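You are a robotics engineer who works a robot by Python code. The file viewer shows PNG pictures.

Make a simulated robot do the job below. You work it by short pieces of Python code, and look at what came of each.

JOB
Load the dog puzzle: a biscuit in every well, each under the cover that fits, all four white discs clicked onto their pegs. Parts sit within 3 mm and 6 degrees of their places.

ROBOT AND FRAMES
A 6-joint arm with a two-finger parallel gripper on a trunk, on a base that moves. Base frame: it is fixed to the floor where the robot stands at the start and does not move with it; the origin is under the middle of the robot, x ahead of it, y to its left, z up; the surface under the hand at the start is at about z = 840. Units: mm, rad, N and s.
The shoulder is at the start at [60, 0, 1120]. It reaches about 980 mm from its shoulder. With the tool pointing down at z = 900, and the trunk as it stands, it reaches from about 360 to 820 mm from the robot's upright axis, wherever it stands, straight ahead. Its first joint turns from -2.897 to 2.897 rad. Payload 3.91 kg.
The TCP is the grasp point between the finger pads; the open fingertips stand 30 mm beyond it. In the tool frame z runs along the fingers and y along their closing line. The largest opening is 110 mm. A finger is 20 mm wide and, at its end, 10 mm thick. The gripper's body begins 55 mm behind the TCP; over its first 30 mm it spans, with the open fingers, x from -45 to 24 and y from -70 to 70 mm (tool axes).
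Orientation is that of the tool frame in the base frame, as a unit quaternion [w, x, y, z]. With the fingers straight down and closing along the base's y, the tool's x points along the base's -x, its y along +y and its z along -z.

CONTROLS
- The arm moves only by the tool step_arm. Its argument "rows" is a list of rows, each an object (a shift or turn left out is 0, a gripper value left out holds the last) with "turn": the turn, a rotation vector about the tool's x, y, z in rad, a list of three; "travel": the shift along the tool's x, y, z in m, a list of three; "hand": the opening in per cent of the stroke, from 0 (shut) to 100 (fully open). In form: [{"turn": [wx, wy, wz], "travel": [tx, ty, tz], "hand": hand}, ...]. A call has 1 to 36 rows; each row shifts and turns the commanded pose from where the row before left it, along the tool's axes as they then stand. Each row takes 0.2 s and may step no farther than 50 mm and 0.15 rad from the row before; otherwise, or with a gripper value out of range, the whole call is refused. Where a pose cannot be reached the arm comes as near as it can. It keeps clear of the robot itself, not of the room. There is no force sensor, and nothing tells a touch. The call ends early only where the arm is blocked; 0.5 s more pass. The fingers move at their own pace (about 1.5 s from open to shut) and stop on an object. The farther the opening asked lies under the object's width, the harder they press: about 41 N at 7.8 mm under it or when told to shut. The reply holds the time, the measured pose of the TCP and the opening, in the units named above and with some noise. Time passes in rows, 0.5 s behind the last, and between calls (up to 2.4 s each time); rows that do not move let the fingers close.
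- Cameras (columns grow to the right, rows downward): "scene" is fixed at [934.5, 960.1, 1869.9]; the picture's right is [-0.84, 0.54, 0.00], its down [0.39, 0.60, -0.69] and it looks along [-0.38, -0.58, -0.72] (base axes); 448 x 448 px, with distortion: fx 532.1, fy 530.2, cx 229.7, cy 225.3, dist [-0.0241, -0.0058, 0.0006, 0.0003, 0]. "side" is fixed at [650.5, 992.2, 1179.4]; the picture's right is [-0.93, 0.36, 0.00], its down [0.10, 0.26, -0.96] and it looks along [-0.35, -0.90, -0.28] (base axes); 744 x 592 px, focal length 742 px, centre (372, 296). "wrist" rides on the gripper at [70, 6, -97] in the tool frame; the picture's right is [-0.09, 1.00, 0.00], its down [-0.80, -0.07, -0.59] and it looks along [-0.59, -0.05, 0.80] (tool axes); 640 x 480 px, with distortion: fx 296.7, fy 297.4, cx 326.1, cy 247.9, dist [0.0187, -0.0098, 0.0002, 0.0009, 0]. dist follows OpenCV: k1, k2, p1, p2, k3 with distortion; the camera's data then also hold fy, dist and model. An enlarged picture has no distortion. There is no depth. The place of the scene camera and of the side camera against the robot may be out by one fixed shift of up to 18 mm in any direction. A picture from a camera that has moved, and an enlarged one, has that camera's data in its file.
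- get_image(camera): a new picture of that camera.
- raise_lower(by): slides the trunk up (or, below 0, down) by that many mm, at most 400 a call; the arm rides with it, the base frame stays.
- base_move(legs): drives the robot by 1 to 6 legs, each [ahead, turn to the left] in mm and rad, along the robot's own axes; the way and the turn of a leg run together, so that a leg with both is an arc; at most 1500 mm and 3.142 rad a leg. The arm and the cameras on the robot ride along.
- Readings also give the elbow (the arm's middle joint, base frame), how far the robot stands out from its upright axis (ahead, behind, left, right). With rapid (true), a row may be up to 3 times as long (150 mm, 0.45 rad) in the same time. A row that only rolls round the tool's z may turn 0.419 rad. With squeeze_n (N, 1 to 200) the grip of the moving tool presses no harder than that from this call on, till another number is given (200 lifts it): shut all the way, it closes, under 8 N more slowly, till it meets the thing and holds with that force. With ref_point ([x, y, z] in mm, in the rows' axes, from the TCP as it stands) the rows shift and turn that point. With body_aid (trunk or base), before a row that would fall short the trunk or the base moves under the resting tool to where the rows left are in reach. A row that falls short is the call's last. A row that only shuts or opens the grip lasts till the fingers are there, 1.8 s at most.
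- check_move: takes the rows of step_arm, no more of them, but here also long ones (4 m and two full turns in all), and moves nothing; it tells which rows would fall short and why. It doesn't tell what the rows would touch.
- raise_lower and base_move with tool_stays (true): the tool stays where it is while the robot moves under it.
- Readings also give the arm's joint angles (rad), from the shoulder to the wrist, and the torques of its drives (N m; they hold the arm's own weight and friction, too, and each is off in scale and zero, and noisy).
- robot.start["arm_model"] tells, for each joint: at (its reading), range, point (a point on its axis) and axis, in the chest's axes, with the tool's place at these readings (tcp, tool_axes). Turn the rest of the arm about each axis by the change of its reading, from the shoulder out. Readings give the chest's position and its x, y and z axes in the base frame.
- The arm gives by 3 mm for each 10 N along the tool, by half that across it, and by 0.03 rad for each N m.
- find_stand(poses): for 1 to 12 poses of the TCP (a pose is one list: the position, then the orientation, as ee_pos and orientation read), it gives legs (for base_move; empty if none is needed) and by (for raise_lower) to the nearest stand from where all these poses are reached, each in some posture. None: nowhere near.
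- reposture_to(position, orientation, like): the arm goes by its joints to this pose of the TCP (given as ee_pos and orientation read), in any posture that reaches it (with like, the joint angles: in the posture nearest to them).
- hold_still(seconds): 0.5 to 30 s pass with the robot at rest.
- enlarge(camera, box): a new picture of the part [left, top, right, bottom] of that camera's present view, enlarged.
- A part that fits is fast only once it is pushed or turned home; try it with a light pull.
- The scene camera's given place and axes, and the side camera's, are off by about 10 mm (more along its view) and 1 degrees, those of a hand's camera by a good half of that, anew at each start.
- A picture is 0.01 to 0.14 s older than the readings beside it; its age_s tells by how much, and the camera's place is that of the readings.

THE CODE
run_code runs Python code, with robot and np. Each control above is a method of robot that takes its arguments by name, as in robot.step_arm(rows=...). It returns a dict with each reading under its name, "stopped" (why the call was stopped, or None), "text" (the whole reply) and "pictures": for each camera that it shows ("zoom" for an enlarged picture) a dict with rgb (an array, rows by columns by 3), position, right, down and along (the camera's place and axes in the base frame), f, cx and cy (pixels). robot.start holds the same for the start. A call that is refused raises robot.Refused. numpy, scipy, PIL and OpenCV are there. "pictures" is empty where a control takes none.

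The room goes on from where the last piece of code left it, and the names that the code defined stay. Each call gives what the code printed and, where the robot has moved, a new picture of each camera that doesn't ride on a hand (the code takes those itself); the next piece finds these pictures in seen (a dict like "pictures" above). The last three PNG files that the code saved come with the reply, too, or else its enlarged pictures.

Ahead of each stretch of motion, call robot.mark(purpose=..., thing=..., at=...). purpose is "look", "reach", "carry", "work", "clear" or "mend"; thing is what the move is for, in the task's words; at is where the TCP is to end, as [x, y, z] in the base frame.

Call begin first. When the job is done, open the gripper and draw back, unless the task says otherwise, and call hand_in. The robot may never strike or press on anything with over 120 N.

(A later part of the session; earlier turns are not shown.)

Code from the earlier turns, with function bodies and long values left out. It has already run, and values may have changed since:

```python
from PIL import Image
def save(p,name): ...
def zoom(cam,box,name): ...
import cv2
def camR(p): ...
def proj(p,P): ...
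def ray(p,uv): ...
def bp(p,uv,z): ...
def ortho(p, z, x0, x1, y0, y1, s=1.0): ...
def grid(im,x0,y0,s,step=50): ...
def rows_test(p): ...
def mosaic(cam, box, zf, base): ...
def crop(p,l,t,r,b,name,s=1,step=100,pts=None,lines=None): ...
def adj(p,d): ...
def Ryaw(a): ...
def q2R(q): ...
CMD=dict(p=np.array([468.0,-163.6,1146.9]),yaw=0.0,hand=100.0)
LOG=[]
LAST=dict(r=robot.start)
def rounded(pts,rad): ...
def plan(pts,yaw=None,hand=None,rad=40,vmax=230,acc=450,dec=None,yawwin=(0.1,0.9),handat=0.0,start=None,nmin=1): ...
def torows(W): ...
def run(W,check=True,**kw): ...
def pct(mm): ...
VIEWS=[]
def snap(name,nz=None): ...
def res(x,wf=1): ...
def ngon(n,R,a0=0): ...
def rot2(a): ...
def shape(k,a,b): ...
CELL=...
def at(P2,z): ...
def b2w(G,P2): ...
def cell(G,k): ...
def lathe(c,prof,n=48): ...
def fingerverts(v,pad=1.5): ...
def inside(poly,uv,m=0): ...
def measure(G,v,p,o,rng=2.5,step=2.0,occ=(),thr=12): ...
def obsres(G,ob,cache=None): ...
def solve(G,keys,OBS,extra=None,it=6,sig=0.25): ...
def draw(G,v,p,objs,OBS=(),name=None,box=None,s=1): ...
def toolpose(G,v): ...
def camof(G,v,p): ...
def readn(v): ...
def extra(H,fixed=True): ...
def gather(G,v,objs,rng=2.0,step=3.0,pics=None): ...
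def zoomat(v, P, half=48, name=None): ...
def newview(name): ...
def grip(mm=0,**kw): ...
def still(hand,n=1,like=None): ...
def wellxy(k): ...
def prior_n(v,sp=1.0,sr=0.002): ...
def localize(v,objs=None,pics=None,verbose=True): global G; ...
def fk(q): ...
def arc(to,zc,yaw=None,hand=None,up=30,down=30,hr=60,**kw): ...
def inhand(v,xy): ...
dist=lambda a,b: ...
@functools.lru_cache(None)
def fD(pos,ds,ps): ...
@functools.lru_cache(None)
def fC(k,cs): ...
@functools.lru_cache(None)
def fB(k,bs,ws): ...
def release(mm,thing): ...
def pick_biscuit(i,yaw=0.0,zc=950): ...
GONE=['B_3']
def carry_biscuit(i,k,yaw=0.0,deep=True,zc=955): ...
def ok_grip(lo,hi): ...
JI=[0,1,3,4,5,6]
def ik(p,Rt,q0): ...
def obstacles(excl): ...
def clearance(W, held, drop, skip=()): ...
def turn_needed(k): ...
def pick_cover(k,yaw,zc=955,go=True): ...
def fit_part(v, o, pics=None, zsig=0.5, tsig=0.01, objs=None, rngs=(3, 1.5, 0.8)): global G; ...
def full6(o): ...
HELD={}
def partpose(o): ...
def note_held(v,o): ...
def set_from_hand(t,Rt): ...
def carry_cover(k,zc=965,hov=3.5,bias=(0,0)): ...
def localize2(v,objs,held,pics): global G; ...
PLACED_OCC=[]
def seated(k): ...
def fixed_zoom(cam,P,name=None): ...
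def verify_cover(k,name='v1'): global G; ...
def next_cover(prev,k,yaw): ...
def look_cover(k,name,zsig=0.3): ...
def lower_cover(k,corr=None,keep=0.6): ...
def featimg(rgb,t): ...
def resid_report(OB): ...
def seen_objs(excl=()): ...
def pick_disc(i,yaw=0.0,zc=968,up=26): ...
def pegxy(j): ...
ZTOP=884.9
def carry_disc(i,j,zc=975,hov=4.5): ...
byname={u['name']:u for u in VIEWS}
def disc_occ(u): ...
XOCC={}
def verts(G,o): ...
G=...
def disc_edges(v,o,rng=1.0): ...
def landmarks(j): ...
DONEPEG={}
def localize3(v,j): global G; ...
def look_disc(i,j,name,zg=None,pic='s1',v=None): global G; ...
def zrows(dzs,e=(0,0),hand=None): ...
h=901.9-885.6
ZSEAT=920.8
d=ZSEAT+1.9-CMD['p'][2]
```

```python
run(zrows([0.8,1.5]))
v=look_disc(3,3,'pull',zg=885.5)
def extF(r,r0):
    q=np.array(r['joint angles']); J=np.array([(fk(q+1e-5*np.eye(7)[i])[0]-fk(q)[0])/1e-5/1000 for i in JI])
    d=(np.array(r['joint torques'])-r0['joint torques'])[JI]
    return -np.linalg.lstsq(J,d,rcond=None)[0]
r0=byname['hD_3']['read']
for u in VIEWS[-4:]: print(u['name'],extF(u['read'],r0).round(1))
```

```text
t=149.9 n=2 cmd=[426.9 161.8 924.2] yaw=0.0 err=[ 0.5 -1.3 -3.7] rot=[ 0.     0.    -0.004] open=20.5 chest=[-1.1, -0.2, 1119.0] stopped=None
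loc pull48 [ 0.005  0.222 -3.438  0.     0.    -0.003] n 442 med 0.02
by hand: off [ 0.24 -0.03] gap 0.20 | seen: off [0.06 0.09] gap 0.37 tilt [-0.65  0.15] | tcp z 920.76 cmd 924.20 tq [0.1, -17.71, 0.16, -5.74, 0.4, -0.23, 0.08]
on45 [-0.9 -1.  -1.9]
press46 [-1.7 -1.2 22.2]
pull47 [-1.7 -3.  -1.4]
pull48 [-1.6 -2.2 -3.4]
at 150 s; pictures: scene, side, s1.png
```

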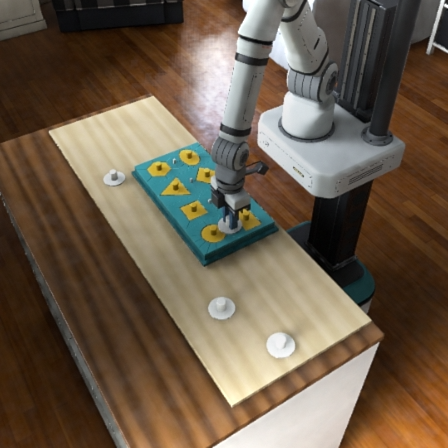

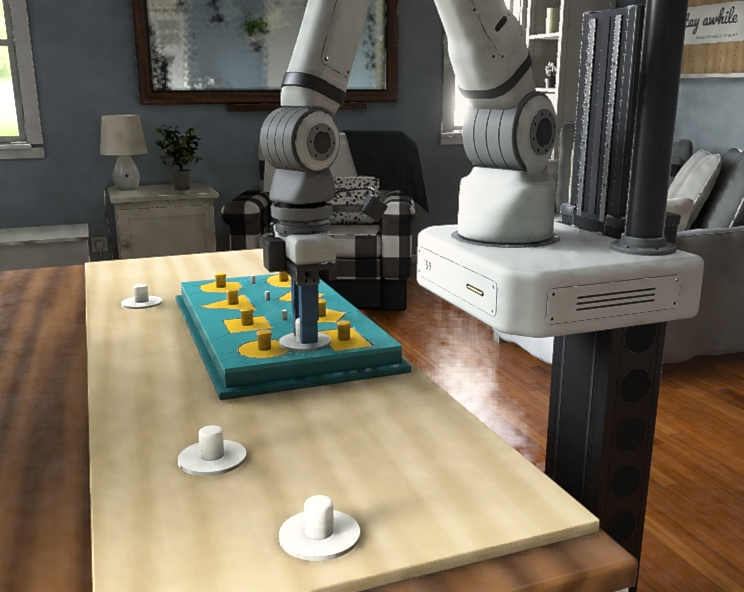

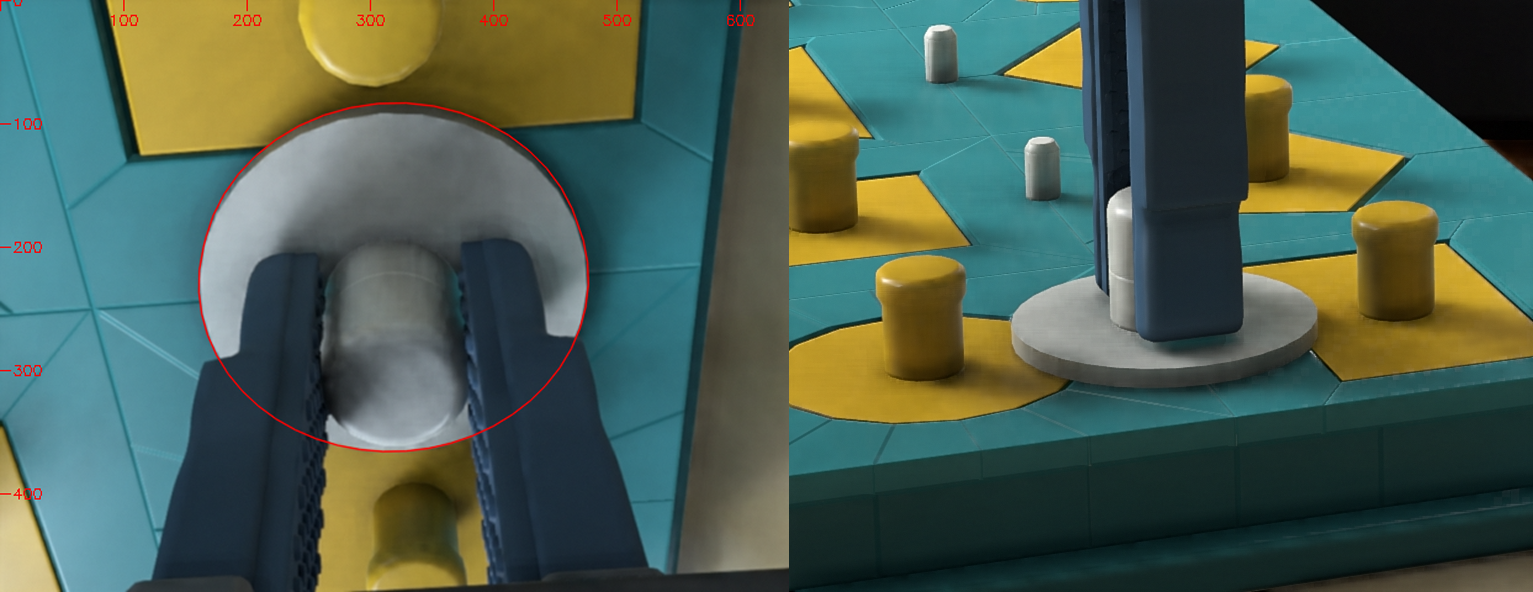

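```python
r=robot.hold_still(seconds=0.7); LAST['r']=r; print(r['time'],r['ee_pos'],r['chest position'],extF(r,r0).round(1))
v=look_disc(3,3,'pull',zg=885.5)
```

```text
150.6 [427.5, 160.5, 920.5] [-1.1, -0.2, 1119.1] [-1.4 -2.7 -3. ]
loc pull49 [ 0.029  0.261 -3.445 -0.001  0.001 -0.002] n 444 med 0.02
by hand: off [ 0.24 -0.03] gap 0.19 | seen: off [0.05 0.09] gap 0.36 tilt [-0.66  0.14] | tcp z 920.75 cmd 924.20 tq [-0.14, -17.53, 0.16, -5.76, 0.33, -0.1, 0.13]
at 151 s; pictures: scene, side, s1.png
```

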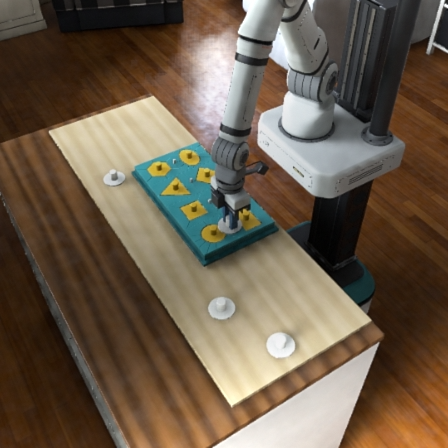

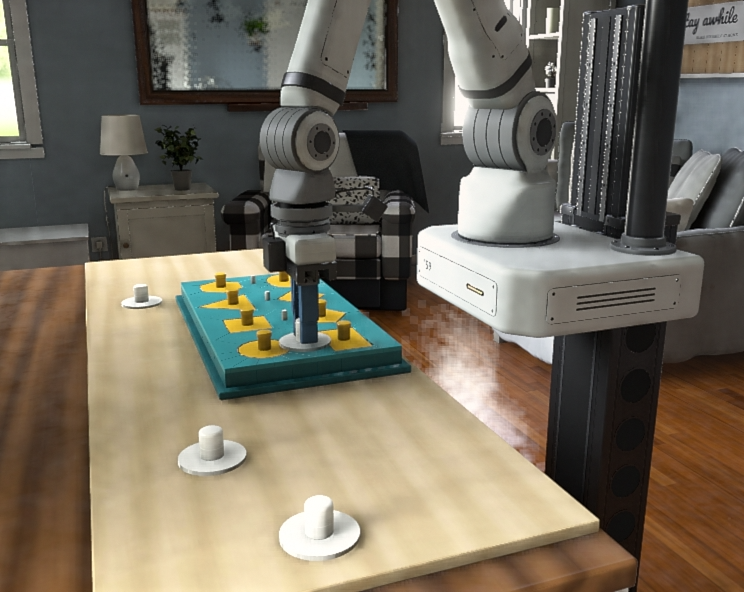

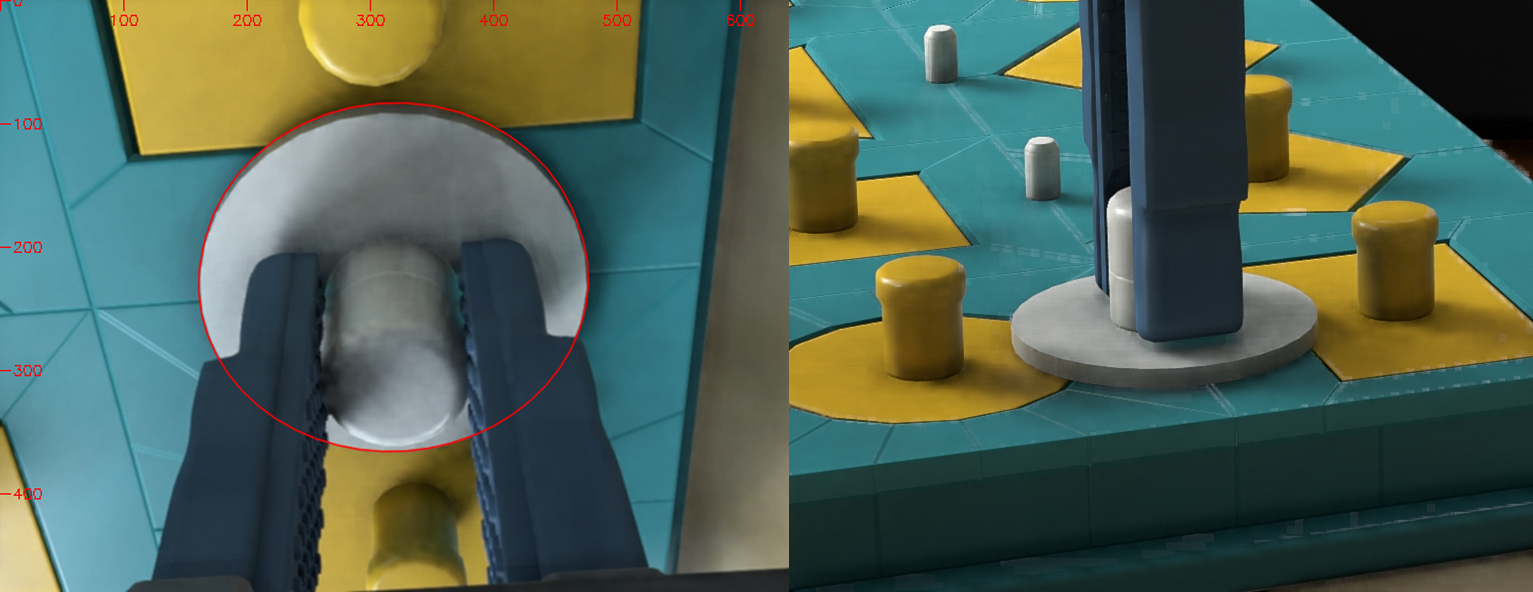

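```python
run(zrows([1.0,2.0,2.0]))
v=look_disc(3,3,'pull',zg=885.5); print(extF(LAST['r'],r0).round(1))
```

```text
t=151.4 n=3 cmd=[426.9 161.8 926.2] yaw=0.0 err=[0.5 0.4 0. ] rot=[-0.002  0.    -0.004] open=20.5 chest=[-1.1, 0.0, 1119.3] stopped=None
loc pull50 [ 0.638  0.586 -1.098 -0.002  0.    -0.003] n 471 med 0.02
by hand: off [0.88 0.27] gap 4.54 | seen: off [0.59 0.41] gap 4.80 tilt [-0.73 -0.12] | tcp z 925.10 cmd 926.20 tq [0.48, -15.52, 0.22, -4.6, 0.17, 0.07, 0.11]
[-1.4 -1.   1.6]
at 151 s; pictures: scene, side, s1.png
```

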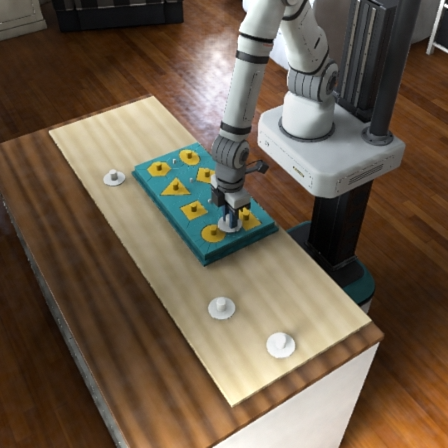

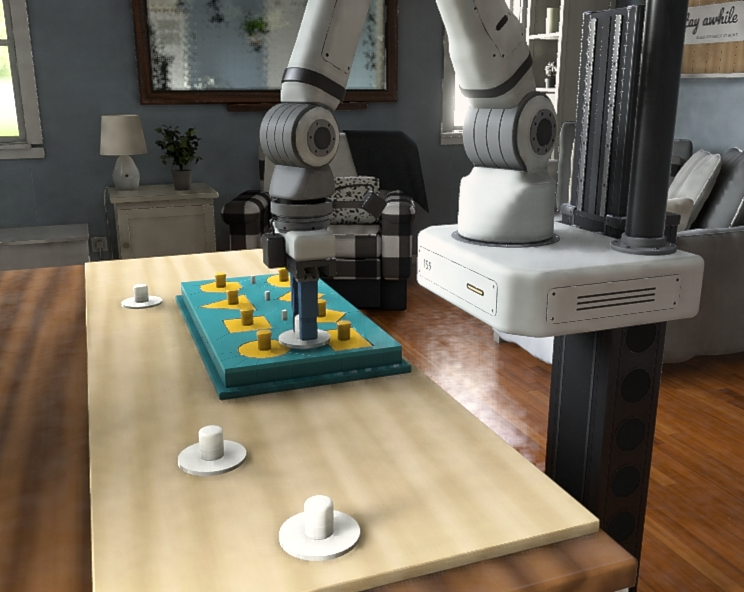

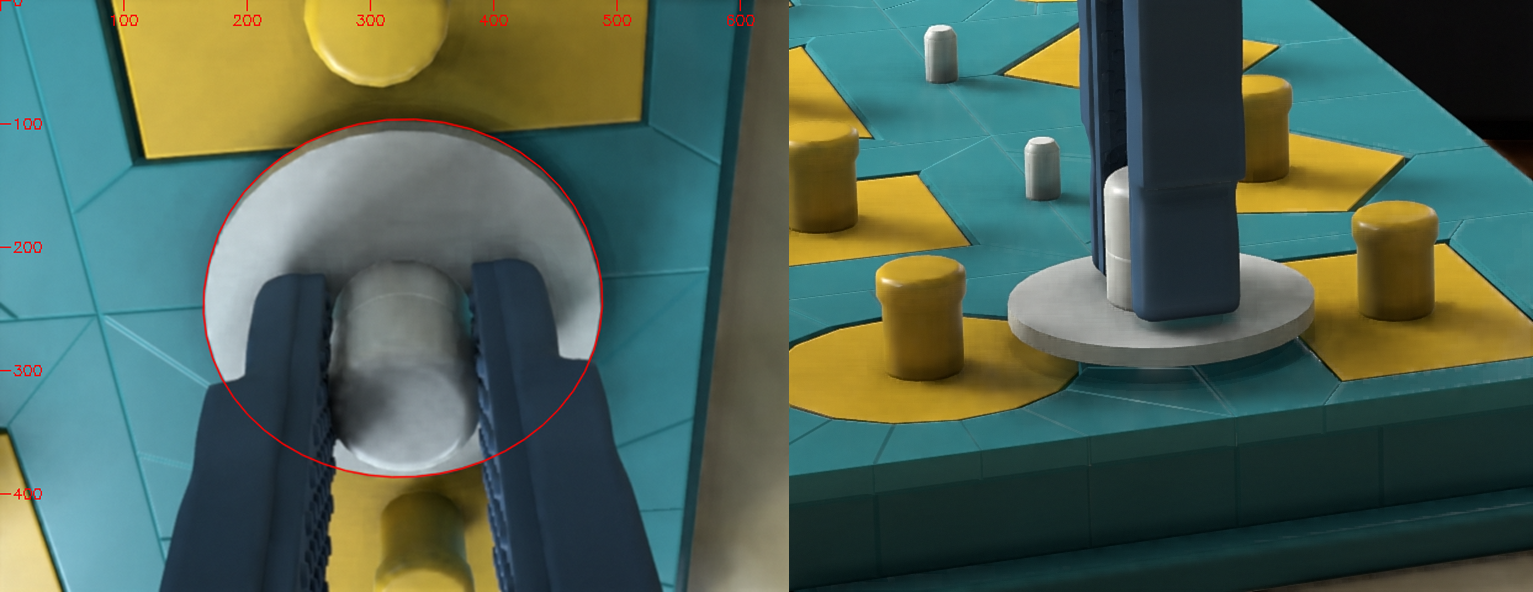

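```python
free=[u for u in VIEWS if u['name'][:2] in('st','mi','hB','pB','gB','hC','hD') ]
def basis(q): return [1,np.sin(q[1]),np.cos(q[1]),np.sin(q[1]+q[3]),np.cos(q[1]+q[3])]
A=np.array([basis(u['read']['joint angles']) for u in free]); T=np.array([u['read']['joint torques'] for u in free])
co=np.zeros((5,7)); co[:,1]=np.linalg.lstsq(A,T[:,1],rcond=None)[0]; co[[0,3,4],3]=np.linalg.lstsq(A[:,[0,3,4]],T[:,3],rcond=None)[0]
for j in (0,2,4,5,6): co[0,j]=T[:,j].mean()
def force(r): return extF(r,{'joint torques':np.array(basis(r['joint angles']))@co})
for u in VIEWS:
    rd=u['read']; print(f"{u['name']:9s} F",force(rd).round(1),'dtau',(np.array(rd['joint torques'])-np.array(basis(rd['joint angles']))@co)[JI].round(1),'n',G['n_'+u['name']][:3].round(1),rd['chest position'])
```

```text
start     F [ 0.3 -0.   0.1] dtau [ 0.   0.   0.1 -0.   0.  -0. ] n [-0.   0.2 -0.3] [-0.3, 0.3, 1118.8]
mid1      F [0.3 0.5 0.6] dtau [ 0.2  0.2  0.3  0.1  0.1 -0. ] n [ 0.   1.6 -1. ] [-0.2, 0.4, 1118.8]
hB3       F [ 0.6 -1.   1.1] dtau [-0.5  0.5  0.2  0.1 -0.1  0.1] n [-0.4 -0.3  0.1] [-0.3, 0.3, 1118.9]
gB3       F [-0.6 -0.3  1. ] dtau [ 0.1  0.3 -0.3  0.   0.1 -0. ] n [ 0.5  1.3 -0.5] [-0.3, 0.3, 1118.9]
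pB3       F [-0.2  0.2  1.2] dtau [ 0.1  0.4  0.1  0.1 -0.  -0. ] n [-0.2 -0.2 -0.2] [-0.4, 0.3, 1118.9]
gB7       F [ 0.1 -0.  -0.5] dtau [-0.  -0.2 -0.1  0.   0.1 -0. ] n [-0.6  0.7 -1.3] [-0.3, 0.4, 1118.8]
pB7       F [ 0.5  0.2 -1.4] dtau [ 0.  -0.4  0.2 -0.1 -0.1  0. ] n [ 0.2 -1.3 -0.1] [-0.3, 0.3, 1118.9]
gB4       F [-0.1  0.1 -1. ] dtau [ 0.1 -0.5 -0.2  0.1  0.1 -0. ] n [-0.2 -0.4 -0.4] [-0.2, 0.4, 1118.8]
pB4       F [-0.3  0.7  1.3] dtau [ 0.4  0.6  0.3 -0.1 -0.  -0. ] n [ 1.5  0.8 -0.2] [-0.2, 0.4, 1118.9]
gB6       F [-0.5 -0.4  0.3] dtau [-0.1  0.1 -0.2 -0.  -0.  -0. ] n [ 1.2  0.8 -0.7] [-0.2, 0.4, 1118.9]
pB6       F [0.9 0.2 1.3] dtau [ 0.   0.7  0.8 -0.1 -0.   0. ] n [ 1.3 -0.2 -0.4] [-0.3, 0.4, 1118.9]
gB5       F [ 0.5 -0.  -1.2] dtau [-0.1 -0.6 -0.1 -0.   0.1  0. ] n [ 0.1 -0.7  0.2] [-0.1, 0.4, 1118.8]
pB5       F [-0.8 -1.3  1.9] dtau [-0.5  0.5 -0.1 -0.1 -0.1  0. ] n [ 0.5 -1.2 -0.1] [-0.3, 0.3, 1118.9]
gB1       F [-0.1 -0.3  0.7] dtau [-0.2  0.4  0.1 -0.   0.1 -0. ] n [-0.3 -0.5 -0.8] [-0.3, 0.4, 1118.9]
pB1       F [ 0.2  0.6 -1.5] dtau [ 0.3 -0.6 -0.2  0.1  0.1 -0. ] n [ 2.2  0.2 -0.2] [-0.2, 0.2, 1118.9]
gB2       F [0.2 1.  0.5] dtau [ 0.6  0.3  0.1  0.   0.1 -0. ] n [ 1.6 -0.1  0.1] [-0.2, 0.4, 1118.9]
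pB2       F [-0.2 -0.9  0.1] dtau [-0.4  0.1  0.1 -0.1 -0.   0. ] n [ 1.2 -0.8 -0.1] [-0.2, 0.3, 1118.9]
gB0       F [-1.4  0.3  1.2] dtau [-0.5  0.4 -0.4 -0.1  0.   0. ] n [ 0.5 -0.  -2.1] [-0.4, 0.4, 1118.9]
pB0       F [ 0.1  0.7 -1.4] dtau [ 0.2 -0.5 -0.3  0.   0.   0. ] n [-1.4  1.1 -0.4] [-0.3, 0.3, 1118.9]
gCrect    F [-0.7 -0.3  0.8] dtau [-0.3  0.3 -0.1 -0.1  0.1  0. ] n [ 0.1  0.5 -0.7] [-0.3, 0.3, 1118.8]
hCrect    F [-0.5 -0.5  0.8] dtau [-0.1  0.2 -0.3 -0.  -0.1 -0. ] n [-0.4 -0.5 -0.5] [-0.2, 0.4, 1118.8]
sCrect21  F [-1.3 -0.6  8.2] dtau [ 0.   2.7  0.4 -0.1 -0.2  0. ] n [0.1 0.1 1.7] [-0.6, 0.2, 1119.0]
gCtri     F [-1.  -0.6  1.4] dtau [ 0.1  0.5 -0.4  0.   0.  -0.1] n [-0.1  0.6  0.2] [-0.3, 0.3, 1118.9]
hCtri     F [ 0.4  0.4 -0.8] dtau [ 0.2 -0.3  0.1 -0.1  0.  -0. ] n [ 0.6  0.2 -0.6] [-0.2, 0.4, 1118.9]
sCtri24   F [ 0.4  0.1 -1.1] dtau [ 0.1 -0.4  0.1 -0.1 -0.   0. ] n [ 1.  -0.5 -0. ] [-0.1, 0.4, 1118.8]
gCpent    F [-0.8  0.   0.9] dtau [ 0.1  0.3 -0.3  0.1 -0.  -0. ] n [ 0.5  0.4 -2.2] [-0.3, 0.3, 1118.8]
hCpent    F [-0.5 -0.5  2.3] dtau [-0.1  0.7 -0.   0.1 -0.1 -0. ] n [0.2 0.2 0.6] [-0.3, 0.3, 1118.9]
sCpent27  F [-1.5  2.1  7.3] dtau [ 0.8  2.2  0.3 -0.  -0.1 -0. ] n [ 0.8 -0.   1.1] [-0.6, 0.4, 1119.0]
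gCell     F [ 0.  -0.1  0. ] dtau [-0.  -0.   0.1  0.1 -0.1 -0. ] n [-0.9 -0.7 -0.2] [-0.3, 0.4, 1118.9]
hCell     F [ 0.1 -0.1 -1.7] dtau [ 0.  -0.6 -0.2  0.1  0.  -0. ] n [-1.  -0.5 -1.9] [-0.2, 0.1, 1118.8]
sCell30   F [-0.6 -0.2  2.3] dtau [-0.1  0.7  0.1 -0.  -0.1  0. ] n [-0.4  0.1 -0.8] [-0.3, 0.3, 1118.9]
gCdia     F [ 0.2 -0.6 -1. ] dtau [-0.2 -0.5  0.2 -0.1 -0.1  0. ] n [-0.6 -0.6 -0.3] [-0.3, 0.3, 1118.9]
hCdia     F [ 0.6 -1.1 -2.2] dtau [-0.4 -0.6  0.2 -0.1 -0.1  0. ] n [ 0.3 -0.6 -1.7] [-0.1, 0.3, 1118.8]
sCdia33   F [2.7 1.3 2.4] dtau [ 0.5  1.2  1.7 -0.1  0.4 -0. ] n [-0.1 -0.7 -0.4] [-0.0, 0.4, 1118.8]
gCsq      F [-0.5  0.1 -0.2] dtau [-0.1 -0.2 -0.4 -0.   0.1  0. ] n [ 0.6 -0.6  0.3] [-0.1, 0.2, 1118.8]
hCsq      F [ 0.7  0.9 -2. ] dtau [ 0.4 -0.7  0.2  0.  -0.  -0. ] n [ 0.3 -0.5 -1.2] [-0.2, 0.4, 1118.8]
sCsq36    F [ 0.  -0.9  1.2] dtau [-0.4  0.5  0.2 -0.  -0.  -0. ] n [ 0.6  0.2 -1. ] [-0.4, 0.4, 1118.9]
gChex     F [-1.  -0.1  1.2] dtau [ 0.1  0.5 -0.3  0.  -0.  -0. ] n [ 0.2 -0.2 -0.5] [-0.2, 0.3, 1118.9]
hChex     F [-0.7  0.8  1.2] dtau [ 0.3  0.4 -0.3  0.1 -0.1 -0. ] n [-0.1  0.4 -1.2] [-0.2, 0.3, 1118.9]
sChex39   F [-0.4 -0.2  0.9] dtau [-0.2  0.3  0.  -0.  -0.1  0. ] n [0.6 0.3 0.2] [-0.3, 0.3, 1118.8]
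gCcirc    F [ 1.3 -1.2 -1.2] dtau [-0.  -0.7  0.6  0.1 -0.1  0. ] n [ 1.3 -0.9  0.6] [-0.2, 0.3, 1118.9]
hCcirc    F [-0.1  0.4 -0.9] dtau [ 0.2 -0.4 -0.2  0.1  0.  -0. ] n [ 0.3 -1.2 -1.4] [-0.1, 0.3, 1118.9]
sCcirc42  F [-0.3 -1.4  3.7] dtau [-0.6  1.5  0.3 -0.   0.   0. ] n [-0.  -0.2 -0.4] [-0.6, 0.3, 1118.9]
gD_3      F [ 0.8  0.6 -1.4] dtau [-0.1 -0.9  0.1  0.  -0.  -0. ] n [-0.7  0.7 -1.4] [-0.1, 0.4, 1118.8]
hD_3      F [ 0.4  0.1 -1.1] dtau [-0.  -0.4  0.1  0.  -0.   0. ] n [-0.7  0.6 -0.2] [-0.4, 0.3, 1118.9]
on45      F [-1.2 -1.2 -1.9] dtau [-0.3 -1.1 -1.1  0.1 -0.4 -0. ] n [ 0.1  0.3 -0.5] [-0.2, 0.3, 1118.8]
press46   F [-2.  -1.4 22.4] dtau [-0.2  8.5  2.6  0.1 -0.5 -0. ] n [-0.1  0.2  7.8] [-0.8, -0.4, 1120.0]
pull47    F [-2.  -3.2 -1.4] dtau [-0.8 -1.1 -2.1  0.3 -0.2 -0.1] n [-0.   0.2 -1.9] [-1.4, -0.1, 1118.8]
pull48    F [-1.9 -2.4 -3.4] dtau [-0.6 -1.9 -2.1  0.2 -0.5 -0. ] n [ 0.   0.2 -3.4] [-1.1, -0.2, 1119.0]
pull49    F [-1.7 -2.9 -2.9] dtau [-0.8 -1.7 -2.1  0.2 -0.3  0. ] n [ 0.   0.3 -3.4] [-1.1, -0.2, 1119.1]
pull50    F [-1.6 -1.2  1.4] dtau [-0.2  0.2 -0.9  0.  -0.2  0. ] n [ 0.6  0.6 -1.1] [-1.1, 0.0, 1119.3]
at 151 s; pictures: none, as the robot has not moved
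```

```python
robot.mark(purpose='mend',thing='white disc',at=[426.5,161.6,936.5])
run(zrows([2,5.5,9,10.5],e=(-0.3,-0.15)))
v=look_disc(3,3,'re')
```

```text
t=152.6 n=4 cmd=[426.6 161.6 936.7] yaw=0.0 err=[ 1.7  1.1 -1.1] rot=[ 0.    -0.002 -0.004] open=20.5 chest=[-1.2, 0.0, 1119.1] stopped=None
loc re51 [ 0.45   0.76  -0.656 -0.001 -0.001 -0.003] n 537 med 0.02
by hand: off [0.44 0.34] gap 15.48 | seen: off [0.14 0.52] gap 15.53 tilt [-0.68  0.15] | tcp z 936.04 cmd 936.70 tq [0.67, -15.6, 0.21, -4.32, 0.16, 0.31, 0.09]
at 153 s; pictures: scene, side, s1.png
```

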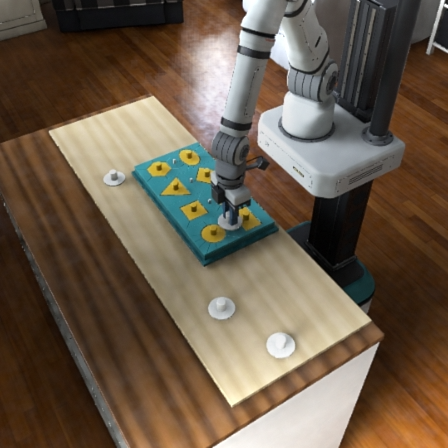

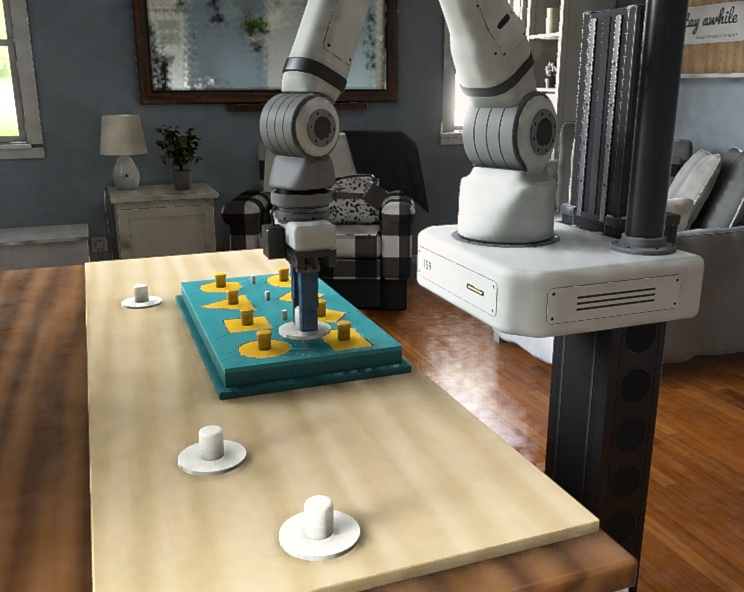

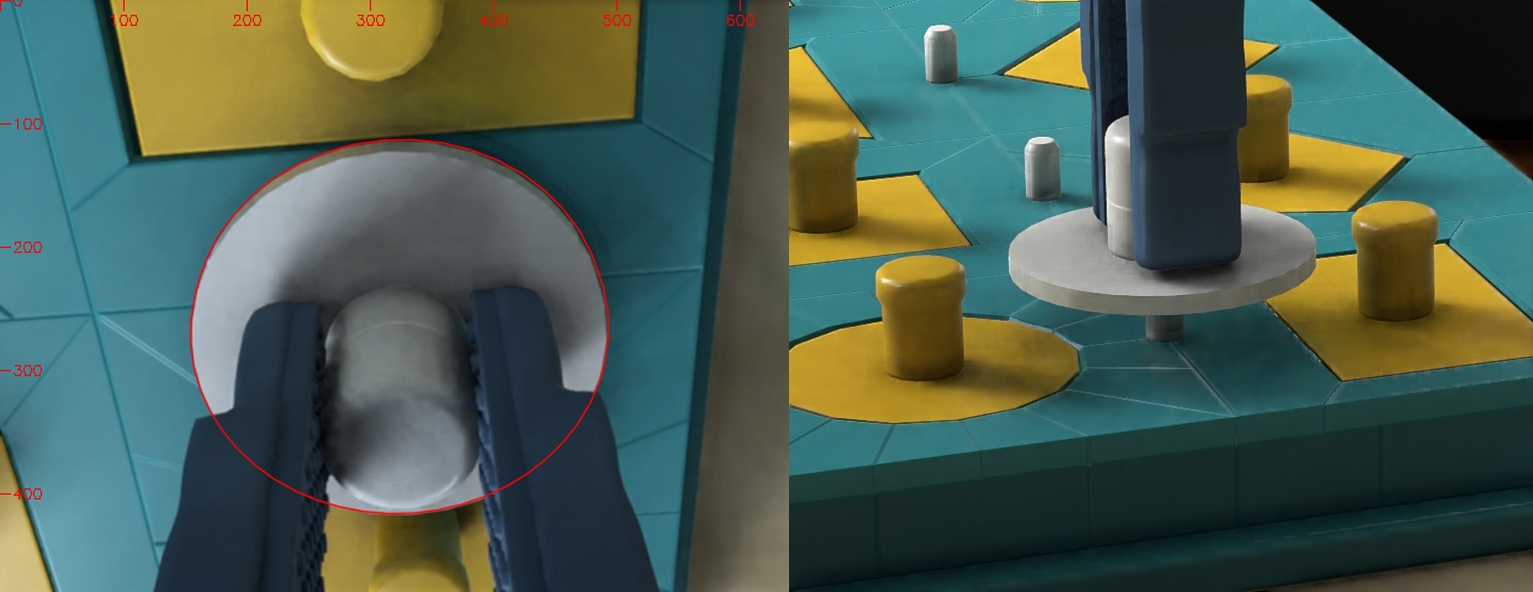

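```python
def press(zseat,e,over=10.5,purpose='work'):
    robot.mark(purpose=purpose,thing='white disc',at=[CMD['p'][0]+e[0],CMD['p'][1]+e[1],zseat])
    h=CMD['p'][2]-zseat
    r=run(zrows([-h*.07,-h*.25,-h*.5,-h*.78,-h-0.5,-h-over*.45,-h-over*.8,-h-over,-h-over],e=e))
    print('force',force(r).round(1)); return r
ZSEAT=920.75
press(ZSEAT,(-0.15,-0.25),purpose='mend')
v=look_disc(3,3,'press',zg=885.2)
```

```text
t=154.5 n=9 cmd=[426.4 161.4 910.2] yaw=0.0 err=[ 0.7 -0.4 10.8] rot=[ 0.002 -0.002 -0.004] open=20.5 chest=[-2.0, -0.1, 1119.5] stopped=None
force [-2.5  0.8 26.9]
loc press52 [ 0.406  0.559 10.55   0.002 -0.002 -0.003] n 439 med 0.02
by hand: off [ 0.27 -0.04] gap 0.24 | seen: off [0.03 0.09] gap 0.33 tilt [-0.58  0.1 ] | tcp z 920.80 cmd 910.25 tq [1.34, -5.53, 0.21, 0.18, -0.08, -0.38, 0.15]
at 155 s; pictures: scene, side, s1.png
```

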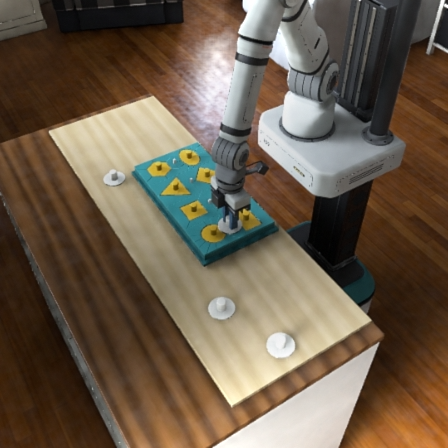

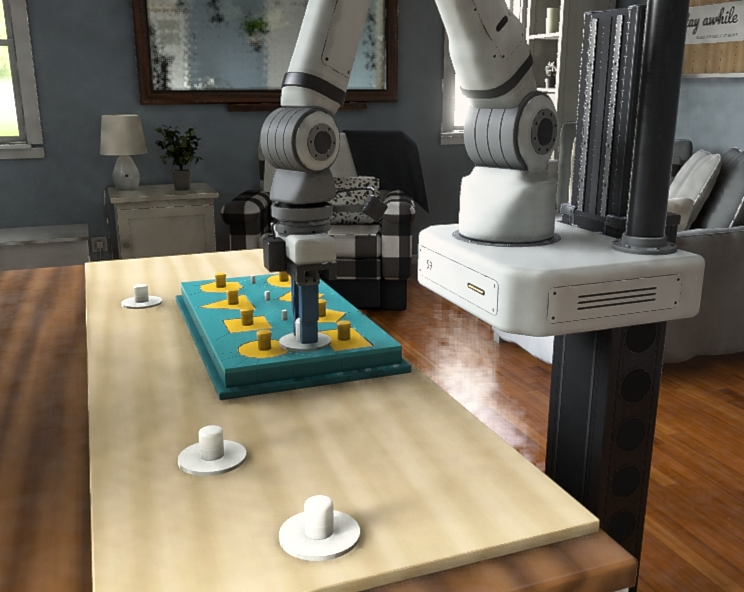

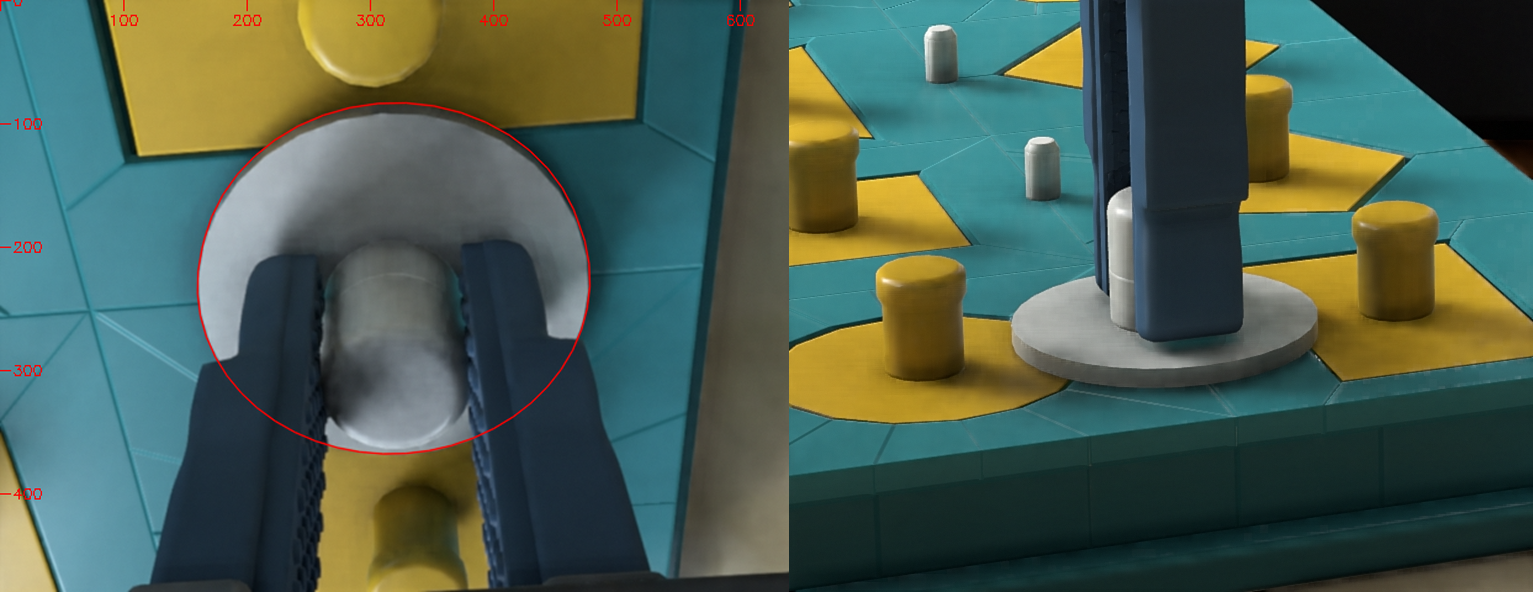

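```python
def pull(zseat,up=2.8):
    robot.mark(purpose='work',thing='white disc',at=[CMD['p'][0],CMD['p'][1],zseat])
    d=zseat-CMD['p'][2]
    r=run(zrows([d*.35,d*.75,d+0.3,d+up*.65,d+up,d+up])); print('force',force(r).round(1)); return r
pull(ZSEAT)
v=look_disc(3,3,'pull',zg=885.5)
```

```text
t=155.8 n=6 cmd=[426.4 161.4 923.6] yaw=0.0 err=[ 0.8 -0.4 -2.4] rot=[ 0.002 -0.002 -0.002] open=20.5 chest=[0.1, -0.1, 1119.3] stopped=None
force [ 2.3 -2.4 -6.1]
loc pull53 [ 0.423  0.592 -2.697  0.001 -0.001 -0.002] n 439 med 0.03
by hand: off [ 0.26 -0.02] gap 0.29 | seen: off [0.03 0.09] gap 0.38 tilt [-0.65  0.14] | tcp z 920.85 cmd 923.55 tq [-0.59, -18.07, 0.22, -4.1, 0.4, 0.37, 0.14]
at 156 s; pictures: scene, side, s1.png
```

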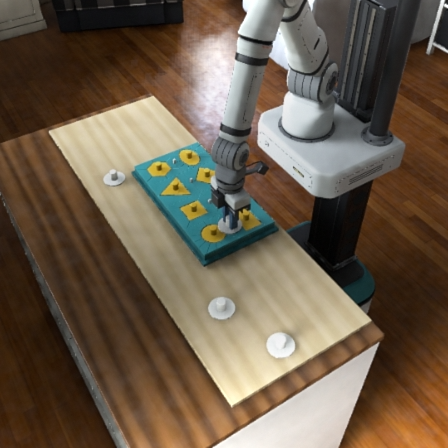

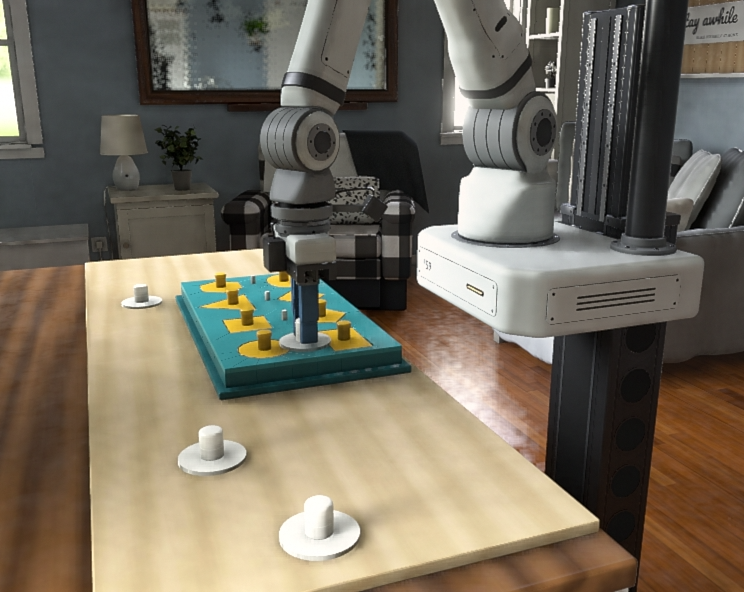

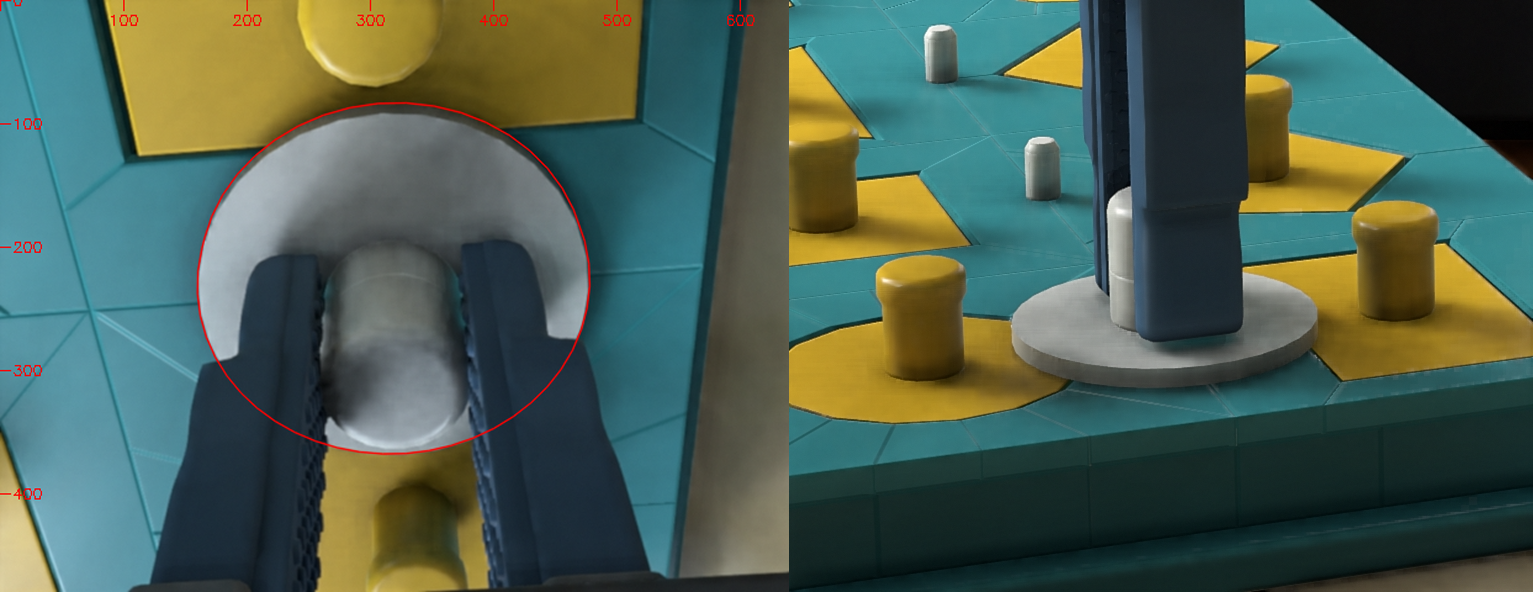

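```python
def disc_done(i,j):
    release(36,'white disc'); G[f'D_{i}']=np.r_[pegxy(j),ZTOP+.2,0,0]; DONEPEG[j]=i; GONE.extend([f'D_{i}',f'H_{i}',f'P_{j}']); PLACED_OCC.extend([f'D_{i}',f'H_{i}'])
disc_done(3,3)
v=pick_disc(2,yaw=0.0,zc=976,up=24); assert np.abs(HELD['p'][:2]).max()<3
v=carry_disc(2,2,zc=980)
v=look_disc(2,2,None,v=v)
```

```text
t=156.6 n=1 cmd=[426.4 161.4 923.6] yaw=0.0 err=[0.5 0.3 0.2] rot=[ 0.002 -0.002 -0.002] open=35.5 chest=[-0.2, 0.0, 1119.5] stopped=None
gaps {'f:P_3': 13.4, 'f:D_3': 7.5, 'f:H_3': 6.5, 'f:board': 12.4}
t=160.5 n=15 cmd=[513.5 503.8 889.4] yaw=0.0 err=[ 2.  -1.7 -0.3] rot=[0.002 0.002 0.004] open=20.2 chest=[-0.3, 0.0, 1119.4] stopped=None
loc gD_2 [ 1.402 -0.747 -0.402  0.003  0.002  0.004] +- [0.37 0.48 0.47] n 39 med 0.1
fit D_2 [513.685 503.075 852.118   0.      0.002] +- [0.201 0.146 0.347 0.01  0.008] n 62 med 0.13
in hand [ 1.09 -0.12 36.86]
gaps {'h:K_pent': 10.5, 'h:K_sq': 9.2, 'h:P_2': 11.5, 'f:P_2': 13.2}
t=164.2 n=16 cmd=[428.6  62.2 938.9] yaw=0.0 err=[-0.6  0.5 -1.6] rot=[0.002 0.002 0.004] open=20.1 chest=[-1.1, 0.2, 1120.0] stopped=None
loc hD_2 [ 0.09   1.109 -0.471  0.003  0.002  0.005] n 653 med 0.06
by hand: off [-0.27  1.4 ] gap 16.63 | seen: off [-0.21  1.55] gap 16.30 tilt [-0.59  0.2 ] | tcp z 938.39 cmd 938.86 tq [0.71, -14.0, 0.11, -3.84, 0.23, 0.22, 0.1]
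at 164 s; pictures: scene, side, a3.png, s1.png
```

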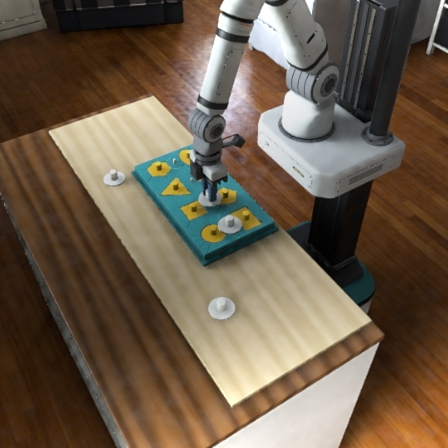

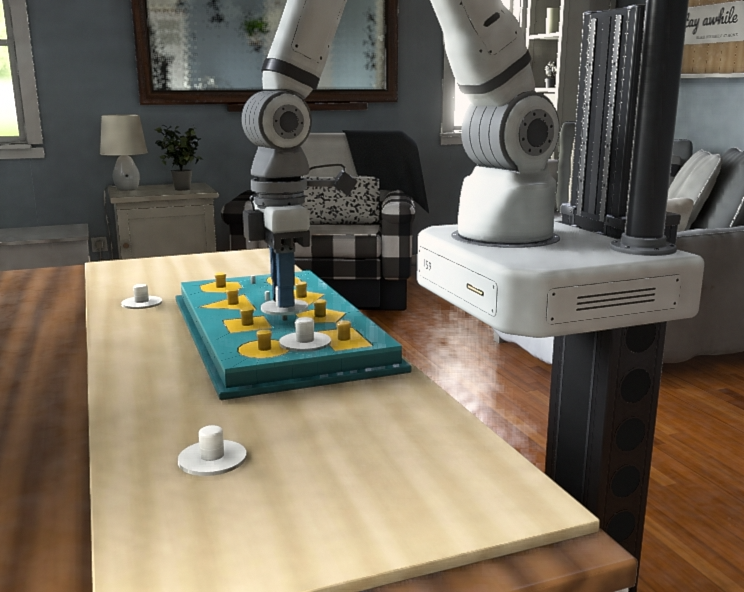

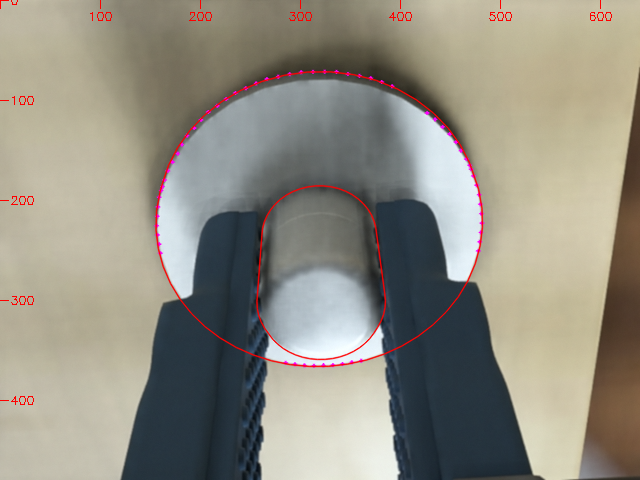

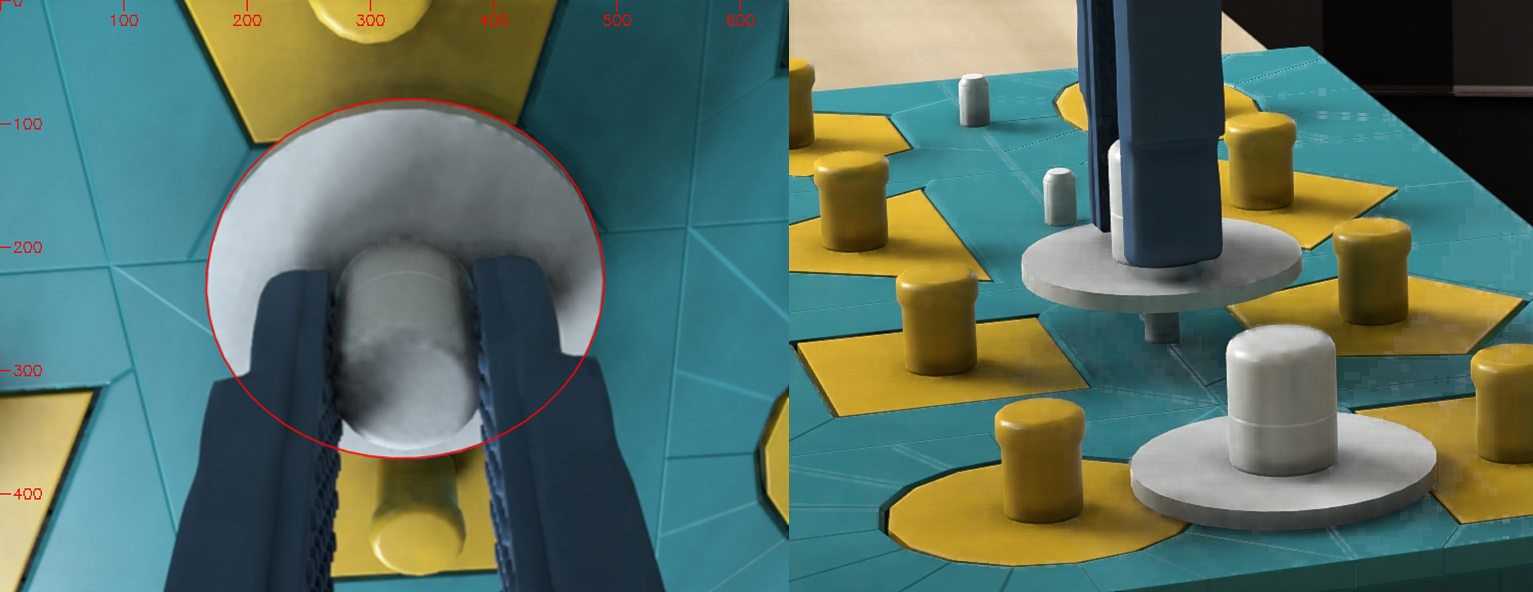

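```python
def disc_plan(v,i,j):
    o=f'D_{i}'; off=0.5*((v['pred'][:2]-pegxy(j)-[0.25,-0.03])+(G[o][:2]-pegxy(j)-[0.03,0.09])); gap=0.5*(v['pred'][2]+G[o][2])-ZTOP-0.3
    n=G['n_'+v['name']][:2]; nf=0.6*n+0.4*np.array([0.3,0.25]); e=-off+n-nf
    zs=toolpose(G,v)[0][2]-gap; print('off',off.round(2),'corr',e.round(2),'seat',zs.round(2)); return e,zs
e,ZSEAT=disc_plan(v,2,2)
press(ZSEAT,e,over=10)
v=look_disc(2,2,'press',zg=885.2)
```

```text
off [-0.38  1.44] corr [ 0.3 -1.1] seat 922.23
t=166.1 n=9 cmd=[428.9  61.1 912.2] yaw=0.0 err=[ 0.3  0.8 10.8] rot=[0.004 0.    0.004] open=20.1 chest=[-2.7, 0.6, 1119.8] stopped=None
force [-2.7  1.2 28.1]
loc press56 [ 0.086  0.881 10.171  0.004  0.001  0.005] n 560 med 0.06
by hand: off [0.06 0.13] gap 0.63 | seen: off [0.05 0.29] gap 0.42 tilt [-0.62  0.14] | tcp z 922.40 cmd 912.23 tq [1.24, -5.01, 0.13, -0.07, -0.08, -0.44, 0.16]
at 166 s; pictures: scene, side, s1.png
```

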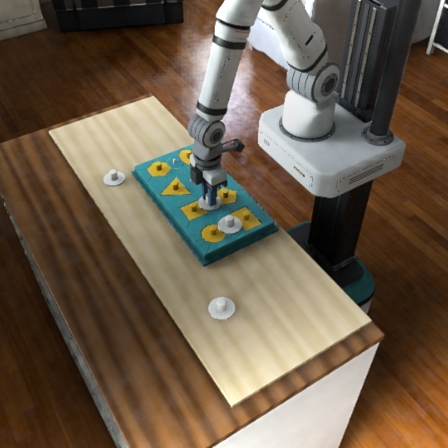

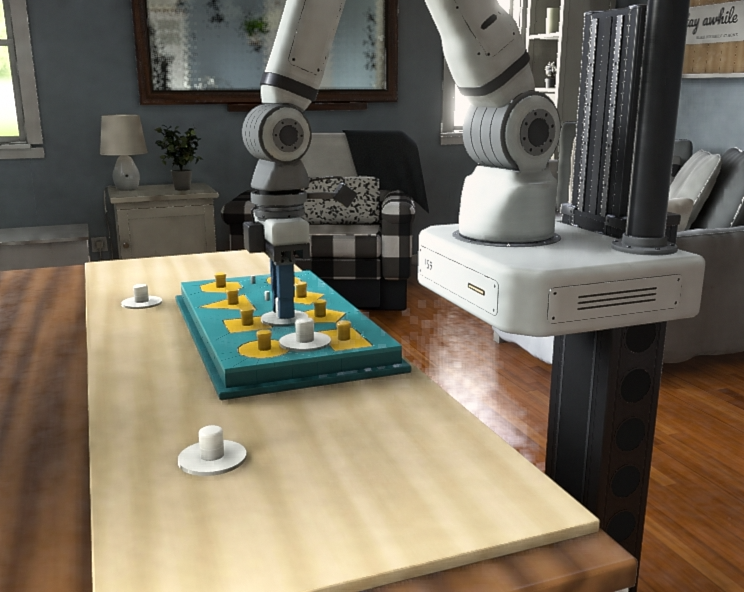

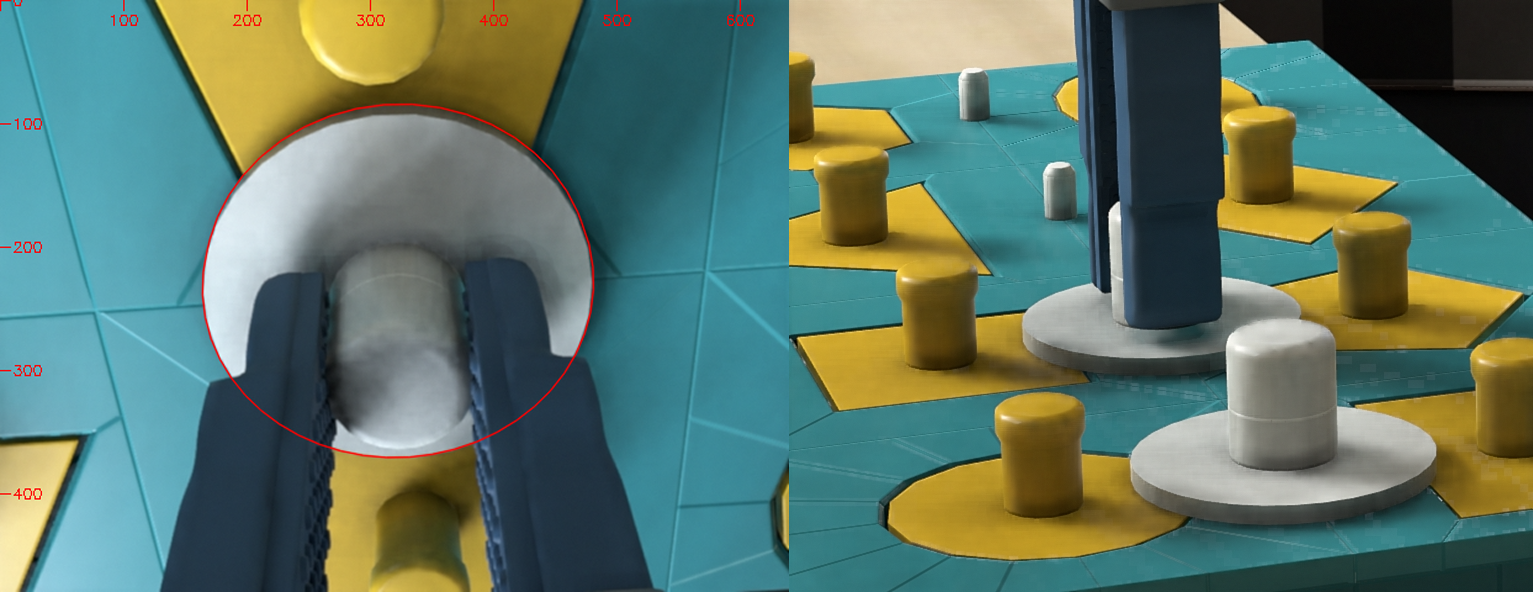

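```python
ZSEAT=toolpose(G,v)[0][2]
pull(ZSEAT,2.6)
v=look_disc(2,2,'pull',zg=885.5)
```

```text
t=167.4 n=6 cmd=[428.9  61.1 925. ] yaw=0.0 err=[ 0.3  0.8 -1.9] rot=[0.002 0.002 0.004] open=20.1 chest=[0.8, 0.3, 1119.3] stopped=None
force [-2.8  1.2 -3. ]
loc pull57 [ 0.143  0.909 -2.584  0.004  0.002  0.005] n 556 med 0.06
by hand: off [0.06 0.14] gap 0.65 | seen: off [0.05 0.29] gap 0.47 tilt [-0.63  0.21] | tcp z 922.41 cmd 925.00 tq [1.26, -16.54, 0.07, -5.33, -0.01, -0.16, 0.14]
at 167 s; pictures: scene, side, s1.png
```

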